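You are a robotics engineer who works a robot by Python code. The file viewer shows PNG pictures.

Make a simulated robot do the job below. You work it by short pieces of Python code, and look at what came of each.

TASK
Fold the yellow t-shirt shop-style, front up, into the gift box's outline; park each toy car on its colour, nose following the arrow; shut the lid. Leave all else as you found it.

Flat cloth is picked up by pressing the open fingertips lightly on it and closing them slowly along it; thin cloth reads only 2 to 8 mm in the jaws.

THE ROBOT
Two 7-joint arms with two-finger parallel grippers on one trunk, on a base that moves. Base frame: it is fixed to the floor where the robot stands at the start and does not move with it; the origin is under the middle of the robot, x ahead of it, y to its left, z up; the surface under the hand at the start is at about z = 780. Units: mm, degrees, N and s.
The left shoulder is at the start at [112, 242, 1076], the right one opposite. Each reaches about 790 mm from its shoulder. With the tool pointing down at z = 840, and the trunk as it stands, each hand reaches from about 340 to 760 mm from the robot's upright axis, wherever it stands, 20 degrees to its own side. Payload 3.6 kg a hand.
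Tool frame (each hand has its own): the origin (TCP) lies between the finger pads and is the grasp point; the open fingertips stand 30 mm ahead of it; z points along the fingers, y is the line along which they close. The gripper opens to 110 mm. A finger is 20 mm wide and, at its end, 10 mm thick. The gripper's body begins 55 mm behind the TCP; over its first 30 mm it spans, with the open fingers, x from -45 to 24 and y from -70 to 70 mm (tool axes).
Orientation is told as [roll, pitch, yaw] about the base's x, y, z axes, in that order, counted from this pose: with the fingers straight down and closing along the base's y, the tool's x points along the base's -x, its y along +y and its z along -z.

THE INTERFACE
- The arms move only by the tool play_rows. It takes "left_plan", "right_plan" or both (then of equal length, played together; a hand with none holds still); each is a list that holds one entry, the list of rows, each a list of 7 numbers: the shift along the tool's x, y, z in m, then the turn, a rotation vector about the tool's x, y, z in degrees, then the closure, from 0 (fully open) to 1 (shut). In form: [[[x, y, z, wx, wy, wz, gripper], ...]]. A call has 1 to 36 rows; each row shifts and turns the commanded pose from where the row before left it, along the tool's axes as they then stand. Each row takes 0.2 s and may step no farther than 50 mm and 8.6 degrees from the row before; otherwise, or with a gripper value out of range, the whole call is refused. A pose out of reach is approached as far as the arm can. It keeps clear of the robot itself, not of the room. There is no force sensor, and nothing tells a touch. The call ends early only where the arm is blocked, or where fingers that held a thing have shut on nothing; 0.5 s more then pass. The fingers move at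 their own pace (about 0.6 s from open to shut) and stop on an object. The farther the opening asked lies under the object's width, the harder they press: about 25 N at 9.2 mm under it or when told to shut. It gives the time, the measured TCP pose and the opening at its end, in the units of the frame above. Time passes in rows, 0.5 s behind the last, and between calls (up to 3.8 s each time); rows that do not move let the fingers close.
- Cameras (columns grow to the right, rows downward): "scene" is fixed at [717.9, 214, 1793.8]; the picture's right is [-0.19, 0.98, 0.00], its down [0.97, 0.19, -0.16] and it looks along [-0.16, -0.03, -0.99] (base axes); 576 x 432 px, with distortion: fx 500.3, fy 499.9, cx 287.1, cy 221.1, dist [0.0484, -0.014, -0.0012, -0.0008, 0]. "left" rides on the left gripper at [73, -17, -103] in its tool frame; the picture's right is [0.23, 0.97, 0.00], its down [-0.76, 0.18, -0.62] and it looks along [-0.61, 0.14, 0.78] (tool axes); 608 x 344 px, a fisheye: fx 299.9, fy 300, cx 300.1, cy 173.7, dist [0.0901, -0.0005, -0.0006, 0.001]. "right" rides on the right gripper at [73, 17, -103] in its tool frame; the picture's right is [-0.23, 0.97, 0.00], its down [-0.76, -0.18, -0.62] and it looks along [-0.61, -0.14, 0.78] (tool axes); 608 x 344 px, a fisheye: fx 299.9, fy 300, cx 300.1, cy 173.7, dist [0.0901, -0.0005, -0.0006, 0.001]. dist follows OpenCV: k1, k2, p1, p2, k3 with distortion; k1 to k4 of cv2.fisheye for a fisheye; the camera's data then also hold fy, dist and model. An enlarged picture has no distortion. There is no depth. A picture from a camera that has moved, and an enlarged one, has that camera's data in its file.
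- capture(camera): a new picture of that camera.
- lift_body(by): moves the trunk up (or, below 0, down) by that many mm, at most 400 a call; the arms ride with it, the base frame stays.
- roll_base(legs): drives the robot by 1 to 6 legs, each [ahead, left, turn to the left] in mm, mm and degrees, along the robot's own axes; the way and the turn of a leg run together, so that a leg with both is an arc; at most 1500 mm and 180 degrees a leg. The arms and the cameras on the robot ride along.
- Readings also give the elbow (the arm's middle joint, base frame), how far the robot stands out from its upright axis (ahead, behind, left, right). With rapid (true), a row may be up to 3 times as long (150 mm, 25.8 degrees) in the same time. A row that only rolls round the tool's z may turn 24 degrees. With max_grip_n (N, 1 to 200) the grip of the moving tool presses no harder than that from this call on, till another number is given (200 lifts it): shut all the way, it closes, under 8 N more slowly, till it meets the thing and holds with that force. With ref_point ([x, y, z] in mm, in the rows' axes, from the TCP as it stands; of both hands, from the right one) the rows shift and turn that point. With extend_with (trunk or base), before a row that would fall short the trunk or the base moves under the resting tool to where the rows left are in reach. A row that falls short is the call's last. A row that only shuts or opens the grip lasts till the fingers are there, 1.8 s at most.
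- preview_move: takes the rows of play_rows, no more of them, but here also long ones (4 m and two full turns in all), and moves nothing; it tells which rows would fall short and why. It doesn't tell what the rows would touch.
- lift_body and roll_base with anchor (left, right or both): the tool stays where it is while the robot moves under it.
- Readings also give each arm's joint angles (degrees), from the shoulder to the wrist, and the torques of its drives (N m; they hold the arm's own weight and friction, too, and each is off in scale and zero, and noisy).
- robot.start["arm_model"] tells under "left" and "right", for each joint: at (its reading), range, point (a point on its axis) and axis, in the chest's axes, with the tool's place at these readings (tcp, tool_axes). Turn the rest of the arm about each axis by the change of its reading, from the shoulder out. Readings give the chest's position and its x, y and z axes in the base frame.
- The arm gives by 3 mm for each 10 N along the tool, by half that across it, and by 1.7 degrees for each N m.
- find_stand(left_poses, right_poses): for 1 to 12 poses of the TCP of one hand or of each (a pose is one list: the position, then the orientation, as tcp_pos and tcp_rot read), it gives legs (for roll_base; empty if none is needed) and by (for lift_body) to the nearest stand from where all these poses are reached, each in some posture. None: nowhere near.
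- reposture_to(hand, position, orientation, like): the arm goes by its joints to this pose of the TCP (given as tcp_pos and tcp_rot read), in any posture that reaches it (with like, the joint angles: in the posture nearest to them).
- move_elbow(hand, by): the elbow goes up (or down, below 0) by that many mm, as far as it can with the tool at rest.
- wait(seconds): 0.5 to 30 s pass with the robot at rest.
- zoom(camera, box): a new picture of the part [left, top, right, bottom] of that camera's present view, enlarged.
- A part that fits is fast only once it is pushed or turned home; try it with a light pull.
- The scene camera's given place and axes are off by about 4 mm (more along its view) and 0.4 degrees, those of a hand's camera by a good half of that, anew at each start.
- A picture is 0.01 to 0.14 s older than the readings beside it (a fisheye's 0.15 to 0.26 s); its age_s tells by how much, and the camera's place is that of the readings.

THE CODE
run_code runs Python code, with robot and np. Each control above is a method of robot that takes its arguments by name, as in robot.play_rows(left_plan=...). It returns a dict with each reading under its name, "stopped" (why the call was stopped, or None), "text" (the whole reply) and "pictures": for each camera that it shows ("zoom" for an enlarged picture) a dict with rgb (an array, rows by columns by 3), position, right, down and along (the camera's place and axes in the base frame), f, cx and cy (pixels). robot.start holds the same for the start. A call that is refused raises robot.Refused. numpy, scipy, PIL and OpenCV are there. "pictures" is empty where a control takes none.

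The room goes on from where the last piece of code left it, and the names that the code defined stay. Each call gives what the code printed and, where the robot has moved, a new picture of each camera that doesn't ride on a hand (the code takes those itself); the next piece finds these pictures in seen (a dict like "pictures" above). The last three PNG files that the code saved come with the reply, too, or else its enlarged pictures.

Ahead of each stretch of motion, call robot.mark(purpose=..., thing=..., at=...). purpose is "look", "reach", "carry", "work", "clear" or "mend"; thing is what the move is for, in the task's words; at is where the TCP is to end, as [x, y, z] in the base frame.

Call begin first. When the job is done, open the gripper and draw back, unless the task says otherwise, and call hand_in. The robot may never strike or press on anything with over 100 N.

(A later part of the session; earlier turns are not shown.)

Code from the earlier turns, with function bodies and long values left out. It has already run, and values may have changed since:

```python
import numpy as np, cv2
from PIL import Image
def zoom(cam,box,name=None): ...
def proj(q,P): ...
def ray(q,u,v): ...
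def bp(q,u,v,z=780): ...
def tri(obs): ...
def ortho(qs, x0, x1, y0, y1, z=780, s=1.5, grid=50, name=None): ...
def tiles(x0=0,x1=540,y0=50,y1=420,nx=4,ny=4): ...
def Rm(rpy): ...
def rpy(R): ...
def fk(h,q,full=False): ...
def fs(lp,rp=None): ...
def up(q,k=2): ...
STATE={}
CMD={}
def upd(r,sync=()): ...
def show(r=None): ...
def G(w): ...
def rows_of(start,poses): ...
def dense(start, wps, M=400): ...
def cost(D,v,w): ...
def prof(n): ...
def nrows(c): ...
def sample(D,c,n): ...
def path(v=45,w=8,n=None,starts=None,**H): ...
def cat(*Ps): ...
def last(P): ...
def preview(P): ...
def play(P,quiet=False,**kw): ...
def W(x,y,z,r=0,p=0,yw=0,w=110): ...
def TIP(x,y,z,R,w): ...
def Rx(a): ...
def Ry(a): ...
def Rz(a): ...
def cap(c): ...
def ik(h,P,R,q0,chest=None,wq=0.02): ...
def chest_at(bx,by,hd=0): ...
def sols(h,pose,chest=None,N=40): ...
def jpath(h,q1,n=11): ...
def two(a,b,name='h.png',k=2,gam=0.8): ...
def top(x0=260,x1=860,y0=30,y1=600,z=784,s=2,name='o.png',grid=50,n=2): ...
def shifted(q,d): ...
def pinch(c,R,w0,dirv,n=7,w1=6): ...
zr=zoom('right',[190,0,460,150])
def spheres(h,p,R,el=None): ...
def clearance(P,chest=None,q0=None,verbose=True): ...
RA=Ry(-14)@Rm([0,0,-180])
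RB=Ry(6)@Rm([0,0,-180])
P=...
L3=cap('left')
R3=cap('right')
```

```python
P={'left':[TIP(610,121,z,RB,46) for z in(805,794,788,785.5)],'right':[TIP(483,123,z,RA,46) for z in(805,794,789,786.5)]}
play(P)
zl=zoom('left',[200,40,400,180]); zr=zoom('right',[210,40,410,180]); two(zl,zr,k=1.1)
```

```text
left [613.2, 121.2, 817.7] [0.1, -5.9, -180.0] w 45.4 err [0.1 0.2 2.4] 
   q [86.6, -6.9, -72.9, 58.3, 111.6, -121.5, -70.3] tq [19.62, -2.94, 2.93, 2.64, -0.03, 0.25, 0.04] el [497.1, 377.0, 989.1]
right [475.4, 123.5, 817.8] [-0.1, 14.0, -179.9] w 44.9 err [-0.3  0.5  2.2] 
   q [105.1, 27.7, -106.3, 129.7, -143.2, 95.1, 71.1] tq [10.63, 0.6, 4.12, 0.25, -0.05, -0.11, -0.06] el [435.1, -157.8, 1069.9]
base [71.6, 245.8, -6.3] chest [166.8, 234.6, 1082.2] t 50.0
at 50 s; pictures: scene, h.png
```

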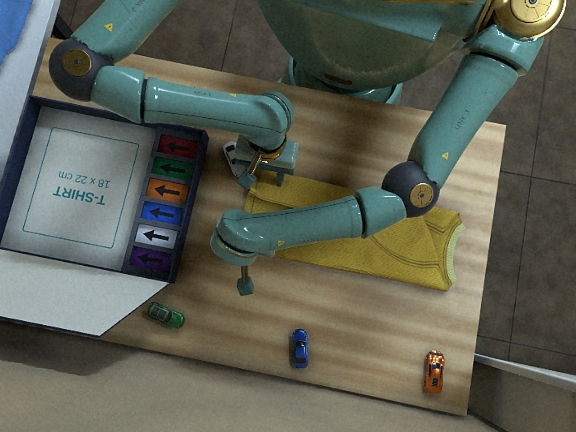

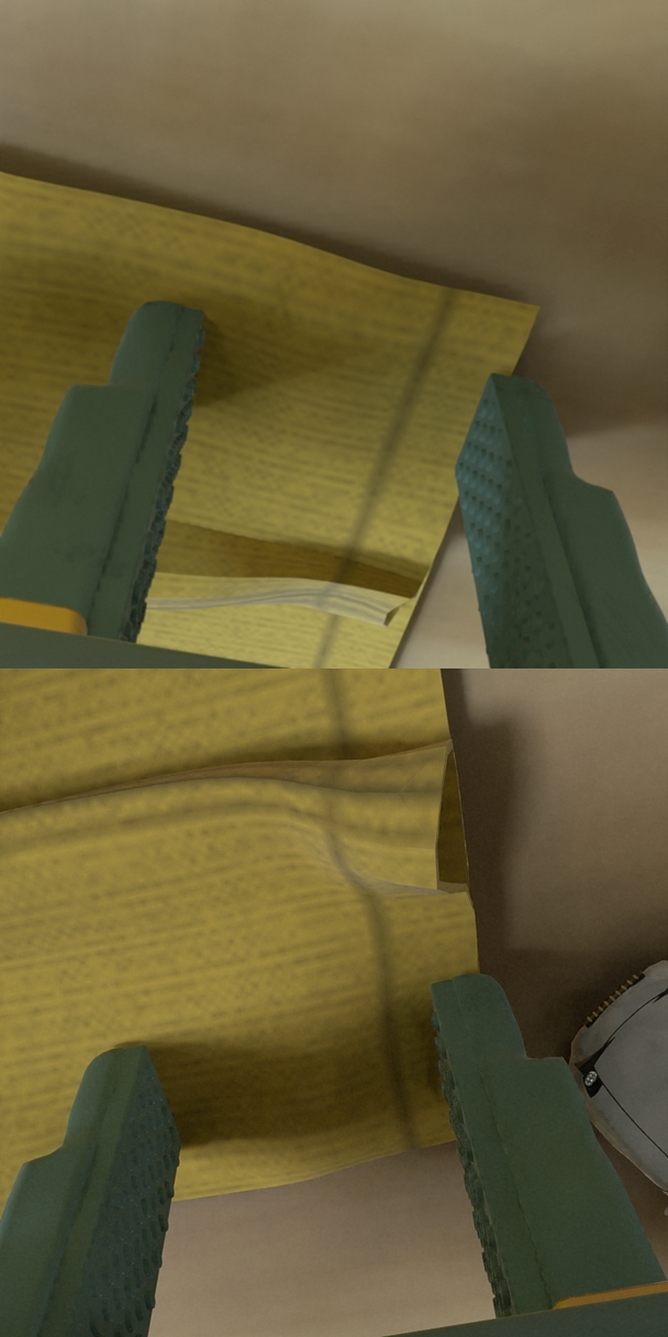

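```python
robot.mark(purpose='work',thing='yellow t-shirt, pinch the hem',at=[613,139,816])
PL=pinch([610,121,785.5],RB,46,[0,1,0],n=8,w1=10); PR=pinch([483,123,786.5],RA,46,[0,1,0],n=8,w1=10)
play({'left':PL,'right':PR})
zl=zoom('left',[200,40,400,180]); zr=zoom('right',[210,40,410,180]); two(zl,zr,k=1.1)
T=top(400,700,30,600,790,2.4,grid=20)
```

```text
left [612.9, 138.6, 817.3] [0.1, -6.0, 179.9] w 7.1 err [-0.2 -0.4  2. ] 
   q [86.1, -3.2, -73.2, 63.3, 113.1, -122.5, -68.6] tq [20.29, -1.7, 3.11, 2.6, -0.19, 0.12, 0.09] el [501.9, 396.0, 984.8]
right [474.9, 141.2, 818.5] [-0.2, 14.4, 179.9] w 6.0 err [-0.8  0.2  2.9] 
   q [104.6, 24.1, -105.6, 128.4, -143.8, 96.3, 72.9] tq [10.25, 0.19, 3.7, 0.92, 0.34, 0.17, -0.03] el [444.0, -141.1, 1068.0]
base [71.6, 245.8, -6.3] chest [167.1, 234.6, 1082.0] t 57.5
at 58 s; pictures: scene, h.png, o.png
```

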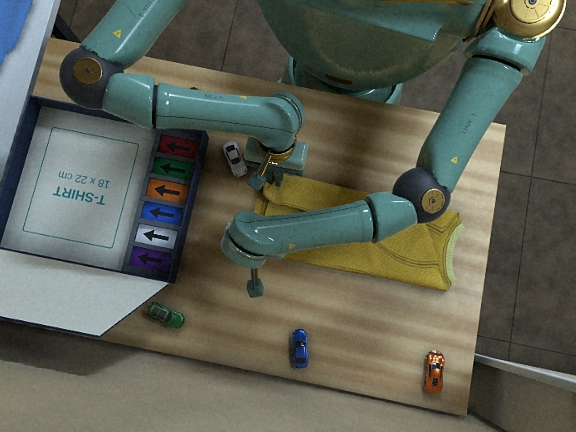

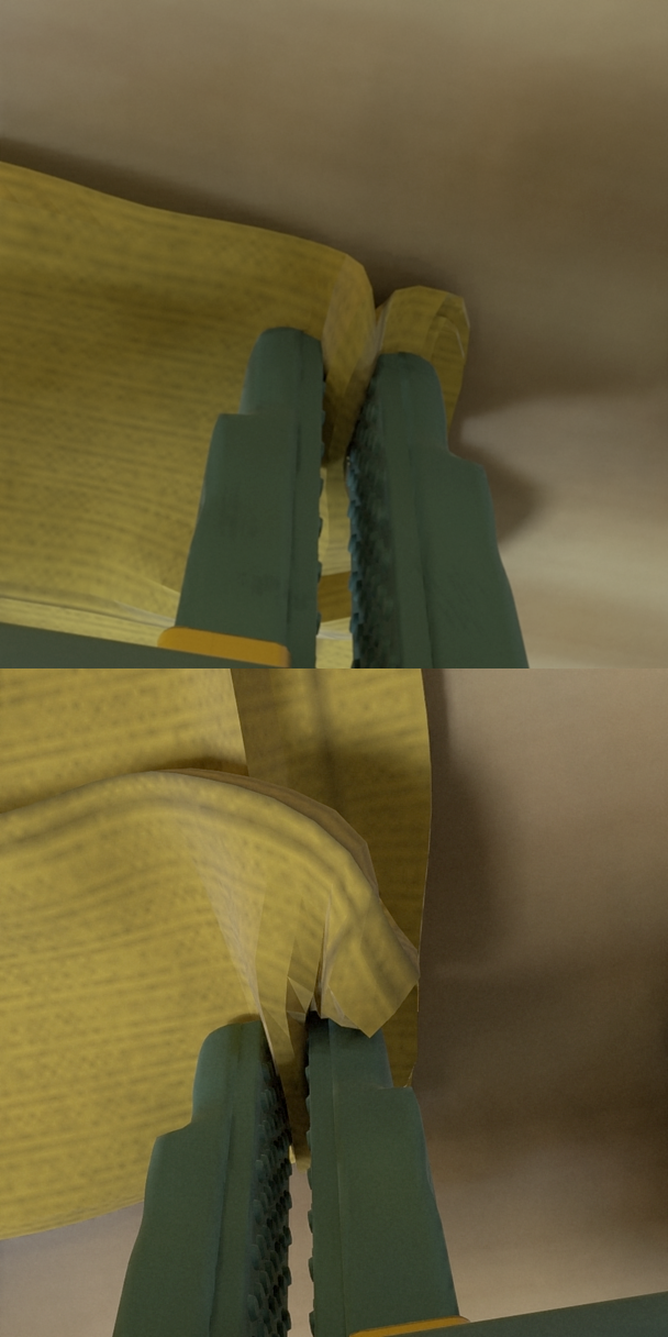

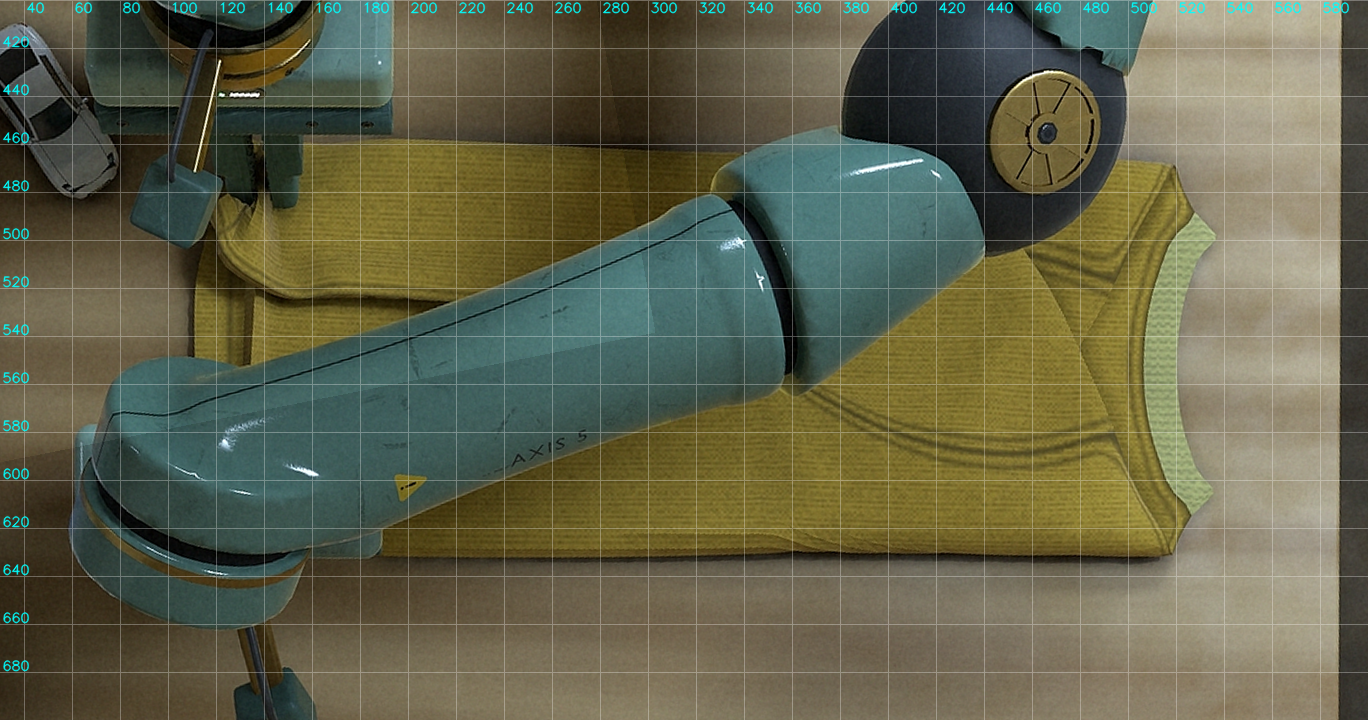

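```python
robot.mark(purpose='work',thing='yellow t-shirt, fold the hem up to the collar',at=[613,255,950])
P=path(v=28,left=[TIP(610,150,808,RB,0),TIP(610,255,922,RB,0)],right=[TIP(483,152,809,RA,0),TIP(483,256,922,RA,0)])
clearance(P); pv=preview(P)
if 'every row' in pv['text']:
    play(P)
    L3=cap('left'); R3=cap('right'); two(L3,R3,k=1.6)
    q=zoom('scene',[240,150,480,310]); Image.fromarray(up(q)).save('a.png')
```

```text
clearance [26, 26, 26, 26, 26, 26, 26, 26] {'left': array([ 103.,   19.,  -76.,   86.,  142., -133.,  -56.]), 'right': array([ 118.,    4.,  -90.,  113., -126.,  108.,   68.])}
8 rows: every row is in reach
left [613.0, 255.8, 952.2] [0.2, -6.0, 180.0] w 7.1 err [-0.1  0.8  0.4] 
   q [102.9, 19.2, -75.3, 86.6, 142.5, -133.5, -56.2] tq [22.68, 1.19, 4.76, 0.75, 0.12, 0.01, 0.05] el [523.0, 516.2, 1074.0]
right [475.3, 255.7, 950.9] [-0.1, 13.9, 180.0] w 4.9 err [-0.4 -0.3 -0.2] 
   q [117.9, 3.7, -89.3, 112.9, -125.9, 108.6, 68.4] tq [12.23, 2.01, 6.48, -1.03, -0.26, -0.14, 0.03] el [465.2, -32.0, 1148.0]
base [71.6, 245.8, -6.3] chest [167.8, 234.5, 1081.9] t 59.6
at 60 s; pictures: scene, h.png, a.png
```

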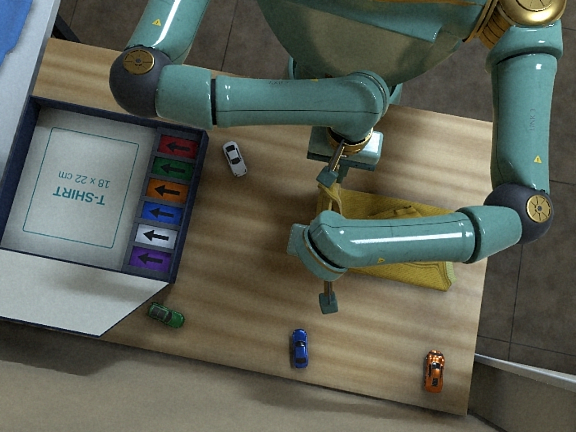

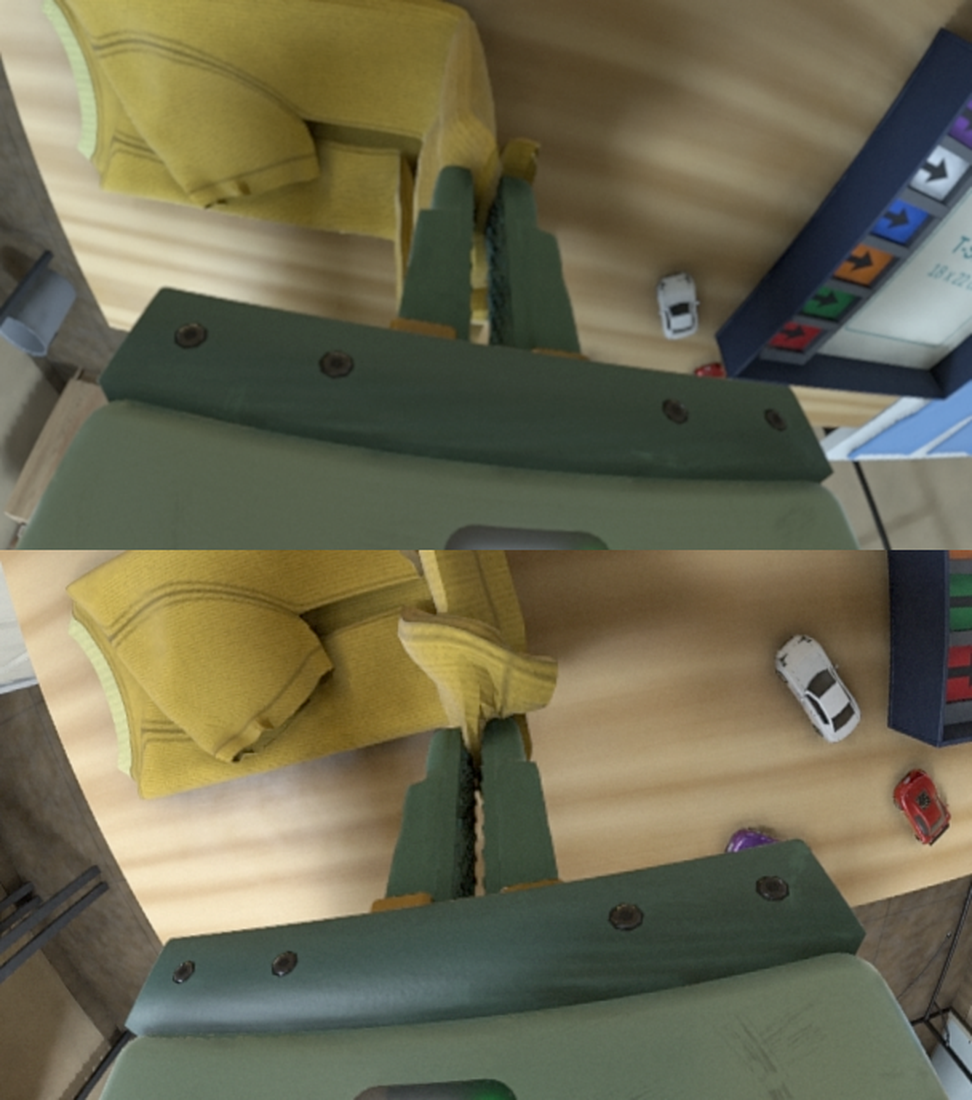

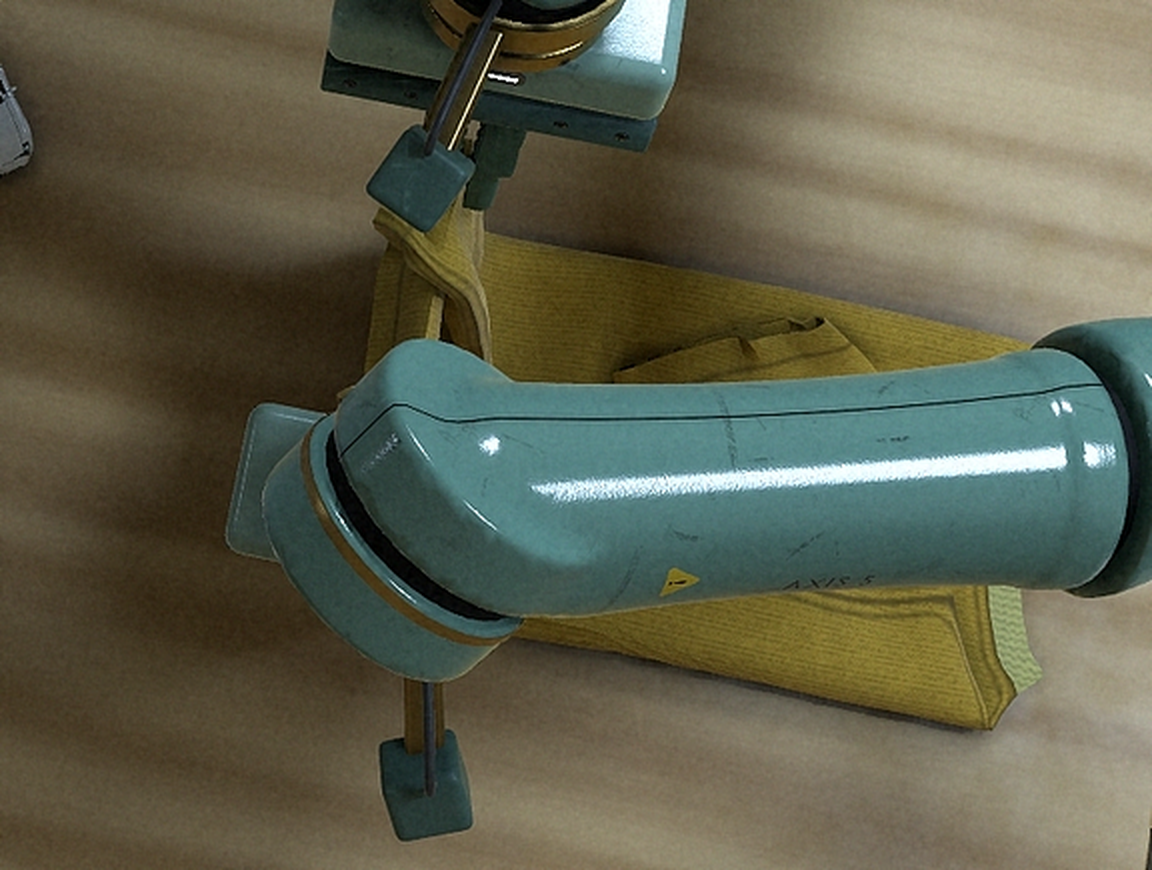

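```python
robot.mark(purpose='work',thing='yellow t-shirt, fold the hem up to the collar',at=[615,355,952])
r=robot.roll_base(legs=[[-9,99.6,0]]); upd(r,('left','right')); show(r)
pl=CMD['left'][0]+30*CMD['left'][1][:,2]; pr=CMD['right'][0]+30*CMD['right'][1][:,2]; print(pl,pr)
PL=[];PR=[]
for t in [0.08,0.22,0.38,0.54,0.7,0.84,0.95,1.0]:
    PL.append(TIP(*(pl+t*(np.array([612,484,818])-pl)),Rx(-26*t)@RB,0))
    PR.append(TIP(*(pr+t*(np.array([485,485,818])-pr)),Rx(-26*t)@RA,0))
P={'left':PL,'right':PR}; print(PL[-1][1][:,2])
clearance(P); pv=preview(P)
L3=cap('left'); R3=cap('right'); two(L3,R3,k=1.6)
```

```text
left [615.4, 357.9, 952.1] [0.2, -6.0, -179.9] w 7.1 err [0. 0. 0.] 
   q [102.9, 19.1, -75.3, 86.6, 142.5, -133.5, -56.2] tq [22.31, 1.19, 5.06, 1.16, -0.03, 0.12, 0.08] el [524.0, 617.1, 1074.0]
right [477.3, 357.7, 950.9] [-0.1, 13.9, -179.8] w 4.9 err [0. 0. 0.] 
   q [117.9, 3.7, -89.4, 113.0, -125.9, 108.6, 68.4] tq [12.94, 1.34, 6.17, -1.54, -0.13, 0.05, -0.04] el [466.8, 70.0, 1147.9]
base [77.4, 344.9, -6.1] chest [169.8, 335.8, 1081.9] t 61.3
[612.26435275 357.78980756 922.26452491] [484.50660362 357.77751606 921.77854991]
[-0.10452846 -0.4359697  -0.89387036]
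clearance [27, 27, 26, 26, 26, 26, 26, 23] {'left': array([  64.,   46.,  -45.,  101.,  124., -112.,  -95.]), 'right': array([  93.,  -23.,  -91.,   82., -164.,  134.,   42.])}
8 rows: right hand would fall short: row 5, 6, 7, 8 (row 5: joint 2 at its end (1 is at the shoulder); short by 8.0 mm and 1.0 degrees; no clear posture reaches the last pose from here; it does with the base 0.0 mm ahead and 100.0 to the left; it does with the tool turned by [29.0, 3.0, 7.0] degrees about the base axes; with extend_with the robot looks for a place from which the rows are in reach)
at 62 s; pictures: scene, h.png
```

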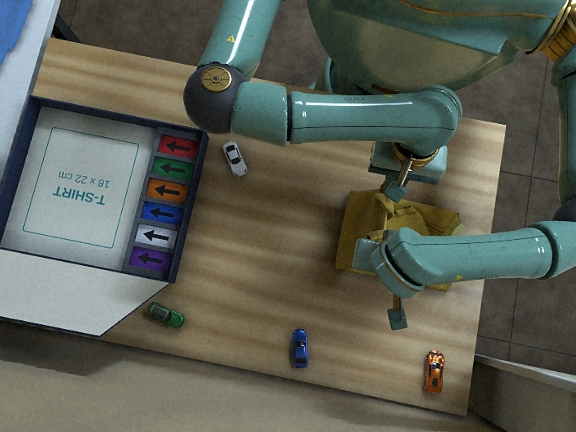

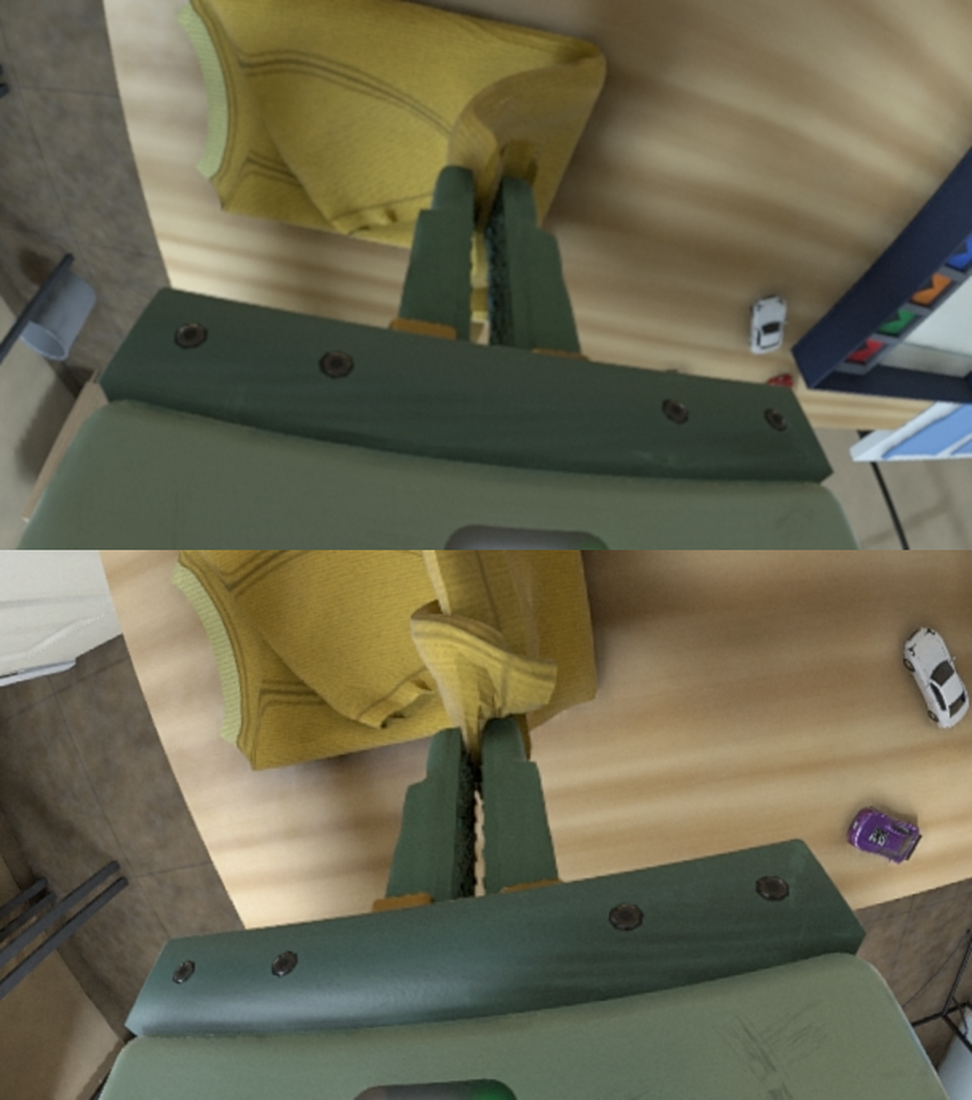

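```python
def P6(w): return [float(x) for x in np.r_[w[0],rpy(w[1])]]
def stand(lp,rp):
    kw={}
    if lp: kw['left_poses']=lp
    if rp: kw['right_poses']=rp
    r=robot.find_stand(**kw); 
    if r.get('legs') in (None,'None'): return None
    x,y,hd=STATE['robot x, y, heading']
    for a,l,t in r['legs']:
        d=Rz(hd)@[a,l,0]; x+=d[0]; y+=d[1]; hd+=t
    return (round(x),round(y),round(hd),r['by'])
print(stand([P6(PL[-1]),P6(PL[0])],[P6(PR[-1]),P6(PR[0])]))
for y in (400,500,600,700,800,900):
    print(y,[stand([[x,y+200,830,0,0,0]],[[x,y-200,830,0,0,0]]) for x in (600,680,730)])
for y in (100,0,-100,-200,-300):
    print(y,[stand([[x,y+200,900,0,0,0]],[[x,y-200,900,0,0,0]]) for x in (600,680,730)])
```

```text
(77, 345, 9, 0.0)
400 [(77, 345, -6, 0.0), (77, 345, -6, -100.0), (77, 345, -6, -100.0)]
500 [(77, 345, -6, -100.0), (431, 835, -6, 100.0), (431, 835, -6, 100.0)]
600 [(11, 427, 9, -100.0), (208, 859, -6, 0.0), (208, 859, -6, -100.0)]
700 [(43, 726, -6, 0.0), (133, 867, -6, 0.0), (208, 859, -6, 0.0)]
800 [(43, 726, -6, -100.0), (133, 867, -6, 0.0), (208, 859, -6, 0.0)]
900 [(51, 800, -6, -100.0), (133, 867, -6, 0.0), (208, 859, -6, 0.0)]
100 [(77, 345, -6, 0.0), (136, 188, -6, 100.0), (187, -44, 9, 100.0)]
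0 [(61, 196, -6, 0.0), (187, -44, -6, 100.0), (187, -44, -6, 100.0)]
-100 [(128, 113, -6, 100.0), (112, -36, -6, 0.0), (187, -44, -6, 100.0)]
-200 [(120, 39, -6, 100.0), (187, -44, -6, 100.0), (187, -44, -6, 100.0)]
-300 [(104, -111, -6, 100.0), (187, -44, -6, 100.0), (187, -44, -6, 100.0)]
at 62 s; pictures: scene
```

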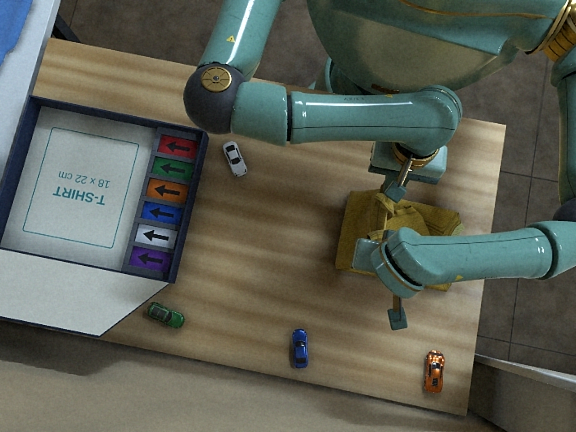

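```python
r=robot.roll_base(legs=[[0,0,15]],anchor='both'); upd(r,('left','right')); show(r)
pl=CMD['left'][0]+30*CMD['left'][1][:,2]; pr=CMD['right'][0]+30*CMD['right'][1][:,2]; print(pl,pr)
PL=[];PR=[]
for t in [0.08,0.22,0.38,0.54,0.7,0.84,0.95,1.0]:
    PL.append(TIP(*(pl+t*(np.array([612,484,818])-pl)),Rx(-26*t)@RB,0))
    PR.append(TIP(*(pr+t*(np.array([485,485,818])-pr)),Rx(-26*t)@RA,0))
P={'left':PL,'right':PR}
clearance(P); pv=preview(P)
```

```text
left [615.0, 357.1, 951.7] [0.2, -5.8, -179.9] w 7.1 err [0. 0. 0.] 
   q [103.5, -7.1, -73.8, 61.8, 136.7, -135.3, -69.1] tq [22.0, 0.25, 4.15, 1.59, -0.1, 0.16, 0.1] el [463.1, 583.0, 1078.0]
right [477.5, 356.6, 950.9] [-0.2, 13.9, -179.9] w 4.9 err [0. 0. 0.] 
   q [118.2, 21.4, -89.6, 128.1, -126.6, 112.7, 78.3] tq [12.68, 0.17, 5.96, -1.11, -0.19, 0.04, 0.03] el [527.8, 82.9, 1147.0]
base [79.4, 342.8, 8.7] chest [169.3, 359.4, 1081.9] t 64.4
[611.96851694 356.98998936 921.85376057] [484.70660362 356.71729761 921.77868297]
clearance [26, 26, 26, 26, 26, 16, 6, 1] {'left': array([  73.,   20.,  -51.,   83.,  121., -120.,  -98.]), 'right': array([ 113.,  -23., -110.,   78., -125.,  120.,   62.])}
8 rows: every row is in reach
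at 65 s; pictures: scene
```

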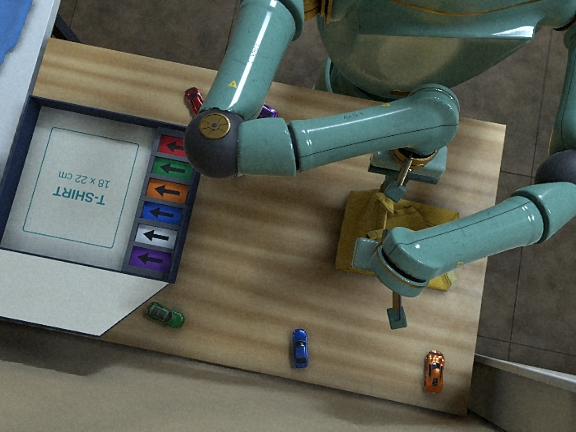

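```python
PL=[];PR=[]
for t in [0.08,0.22,0.38,0.54,0.7,0.84,0.95,1.0]:
    PL.append(TIP(*(pl+t*(np.array([612,484,818])-pl)),Rx(-26*t)@RB,0))
    PR.append(TIP(*(pr+t*(np.array([485,485,818])-pr)),Rx(-13*t)@RA,0))
P={'left':PL,'right':PR}
clearance(P); pv=preview(P)
if 'every row' in pv['text']:
    play(P)
    L3=cap('left'); R3=cap('right'); two(L3,R3,k=1.6)
    T=top(420,680,260,600,800,3.5,grid=20,n=1)
```

```text
clearance [27, 28, 30, 32, 35, 37, 39, 40] {'left': array([  73.,   20.,  -51.,   83.,  121., -120.,  -98.]), 'right': array([ 110.,  -12., -104.,   91., -130.,  113.,   74.])}
8 rows: every row is in reach
left [615.4, 497.1, 844.8] [26.2, -5.3, 177.4] w 6.8 err [ 0.3  0.  -0. ] 
   q [73.7, 20.7, -51.8, 83.0, 120.7, -119.0, -98.1] tq [22.52, 0.4, 3.92, 3.75, 0.35, 0.48, 0.13] el [399.0, 729.9, 936.9]
right [477.9, 492.1, 846.0] [13.4, 13.7, -176.8] w 4.9 err [ 0.2  0.6 -0.4] 
   q [110.5, -12.5, -104.0, 91.2, -129.8, 112.2, 74.0] tq [13.27, 0.99, 5.84, -0.79, 0.0, 0.23, -0.05] el [504.9, 263.1, 1100.1]
base [79.4, 342.7, 8.7] chest [169.3, 359.5, 1081.9] t 66.6
at 67 s; pictures: scene, h.png, o.png
```

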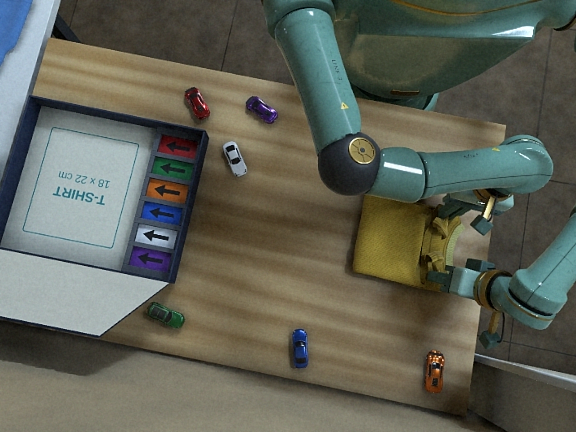

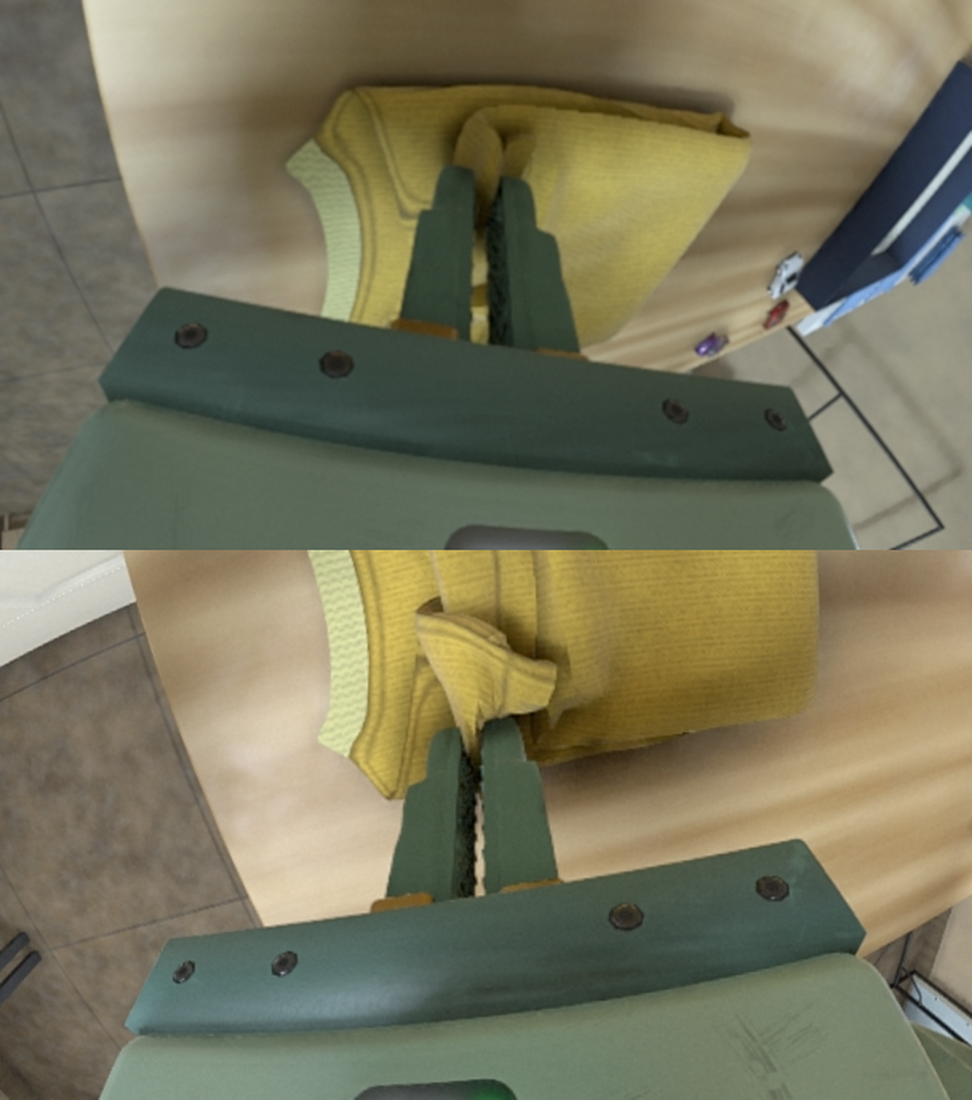

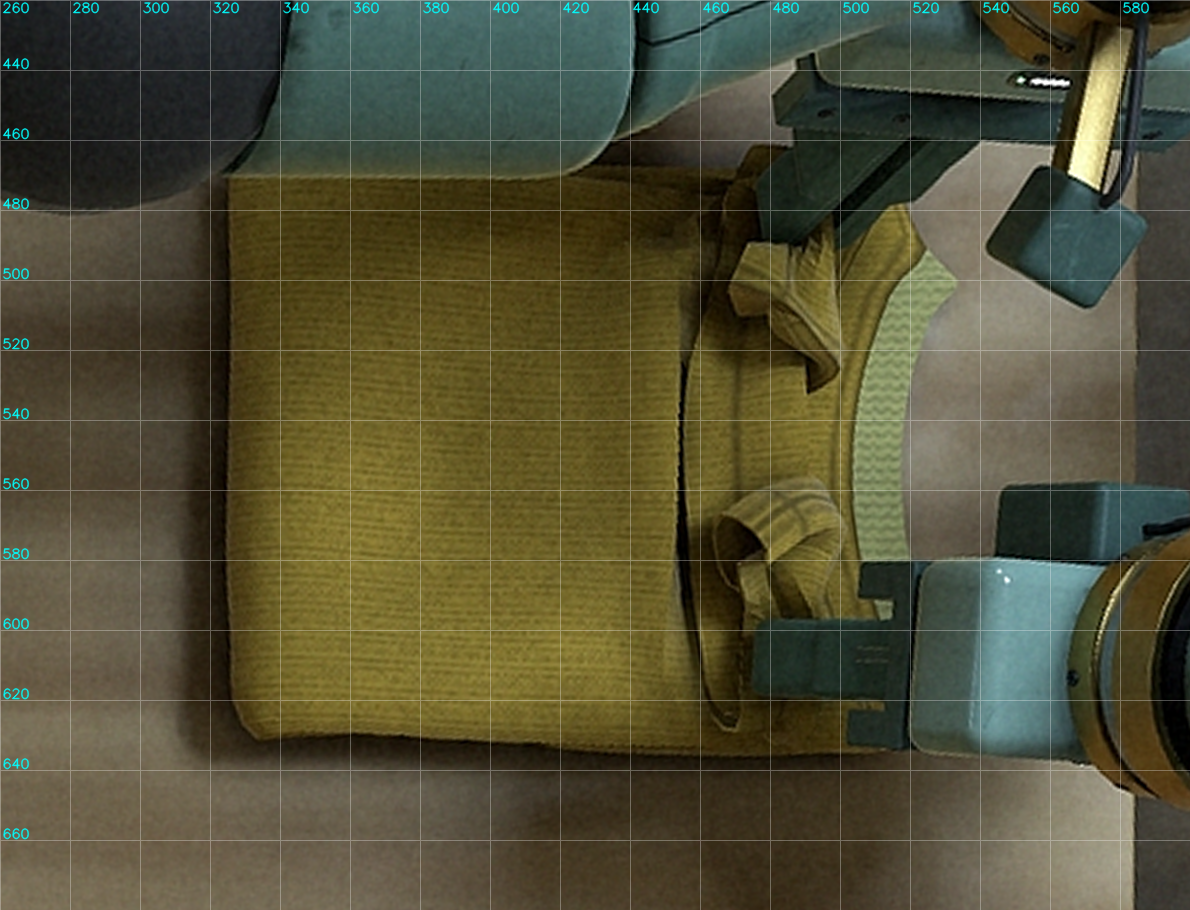

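```python
robot.mark(purpose='clear',thing='yellow t-shirt, hem',at=[615,500,900])
ys=[(489,820,16,.85),(499,820,30,.6),(512,820,36,.35),(526,822,40,.12),(534,836,40,0),(528,858,44,0),(515,872,50,0)]
PL=[TIP(612,y,z,Rx(-26*k)@RB,w) for y,z,w,k in ys]; PR=[TIP(485,y,z,Rx(-13*k)@RA,w) for y,z,w,k in ys]
P={'left':PL,'right':PR}
clearance(P); pv=preview(P)
if 'every row' in pv['text']:
    play(P)
    L3=cap('left'); R3=cap('right'); two(L3,R3,k=1.6)
    T=top(420,680,260,600,800,3.5,grid=20,n=1)
```

```text
clearance [38, 33, 30, 27, 25, 26, 26] {'left': array([  95.,   18.,  -72.,   82.,  134., -136.,  -76.]), 'right': array([ 112.,   -7.,  -94.,   97., -131.,  108.,   78.])}
7 rows: every row is in reach
left [614.7, 514.6, 902.2] [-0.2, -6.0, 179.8] w 50.2 err [-0.4 -0.4  0.4] 
   q [95.1, 18.3, -72.5, 81.9, 134.0, -135.4, -76.3] tq [23.3, 1.1, 4.98, 1.82, 0.11, -0.01, 0.04] el [438.0, 719.0, 1034.1]
right [477.3, 515.4, 901.4] [-0.1, 14.0, -180.0] w 49.6 err [-0.4  0.4  0.3] 
   q [112.4, -7.5, -94.6, 96.8, -130.8, 108.2, 78.8] tq [12.95, 1.34, 6.27, -0.87, -0.11, 0.02, -0.02] el [514.1, 238.9, 1115.1]
base [79.4, 342.7, 8.7] chest [169.4, 359.5, 1081.8] t 68.5
at 69 s; pictures: scene, h.png, o.png
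```

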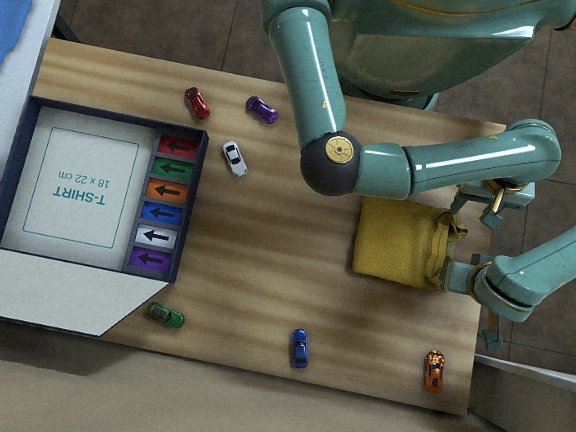

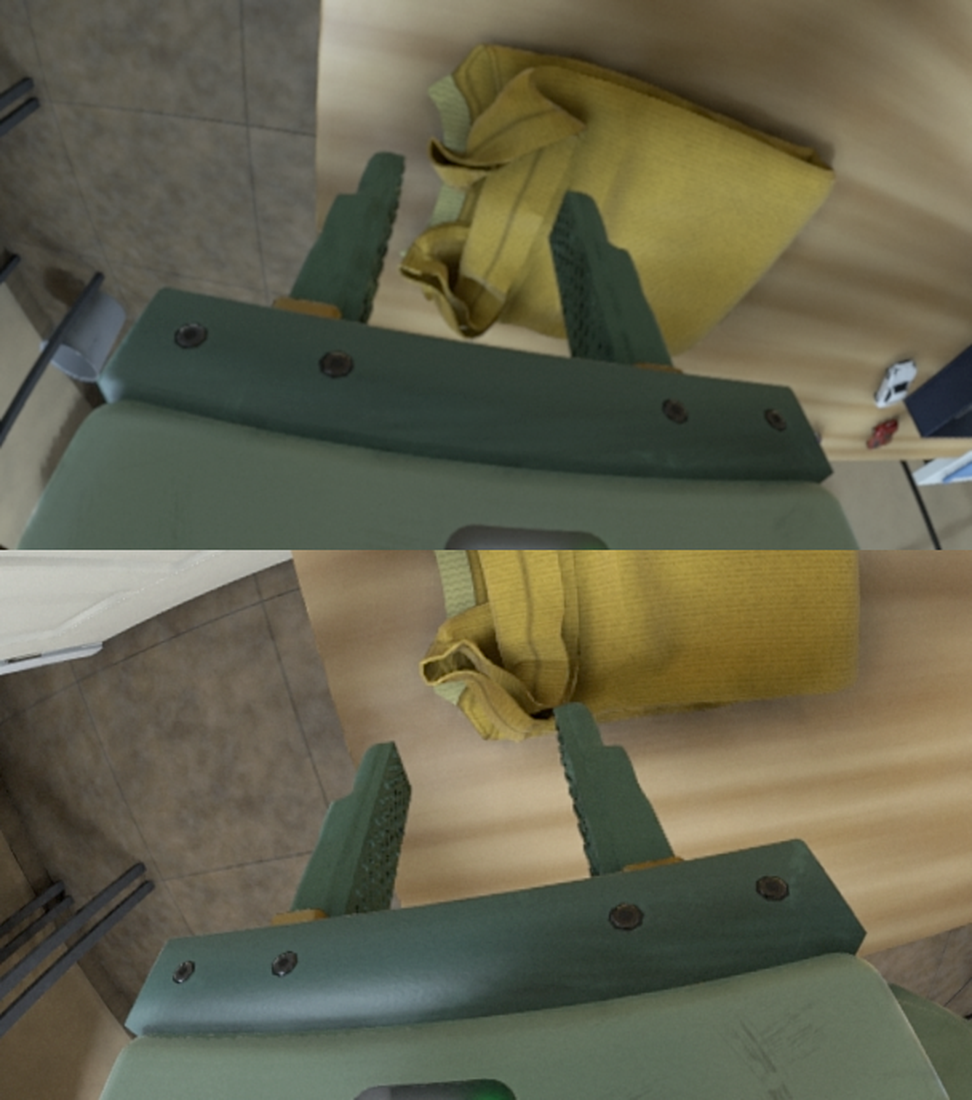

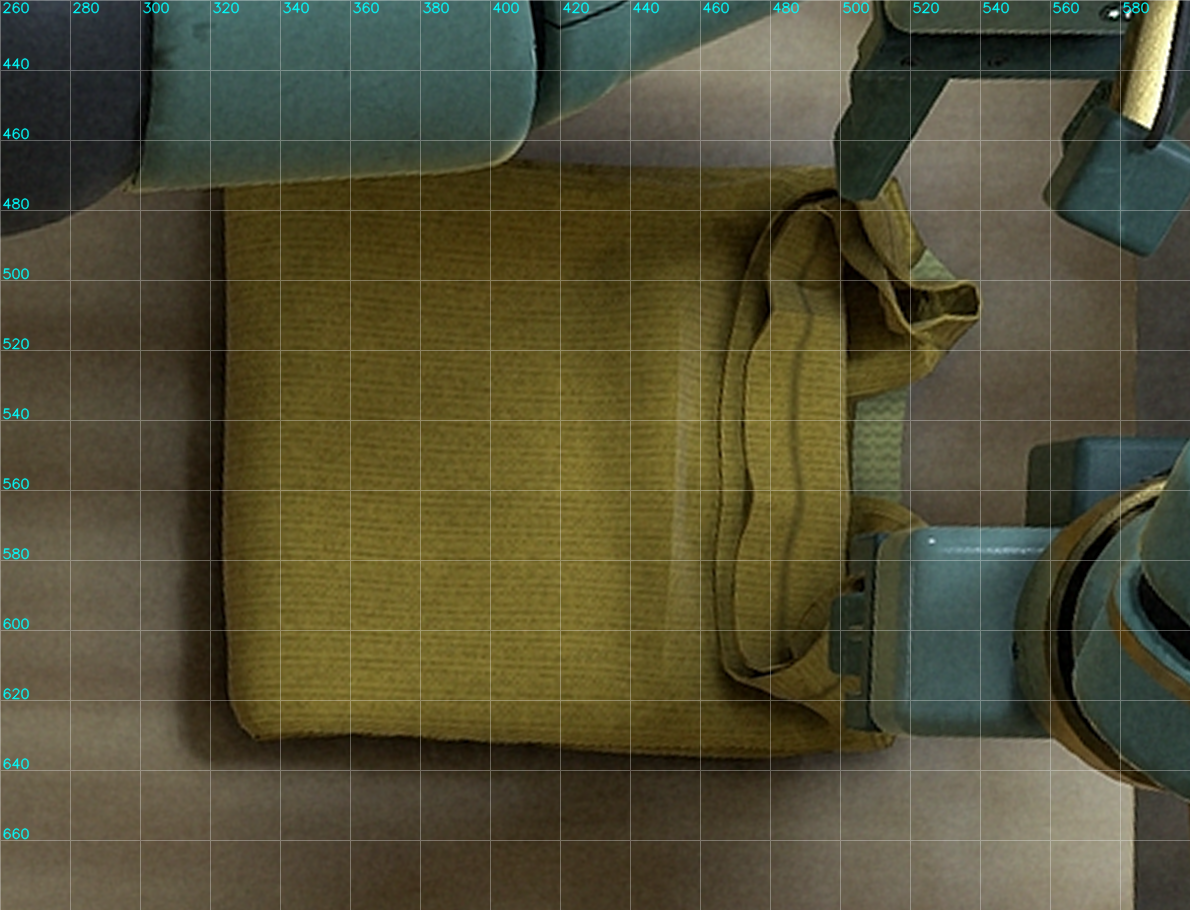

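```python
zl=zoom('left',[230,10,450,230]); zr=zoom('right',[240,0,400,140]); 
Image.fromarray(up(zl)).save('a.png'); Image.fromarray(up(zr)).save('b.png')
zs=zoom('scene',[400,195,490,300]); Image.fromarray((255*(up(zs)/255.)**0.7).astype(np.uint8)).save('c.png')
```

```text
at 69 s; pictures: a.png, b.png, c.png
```

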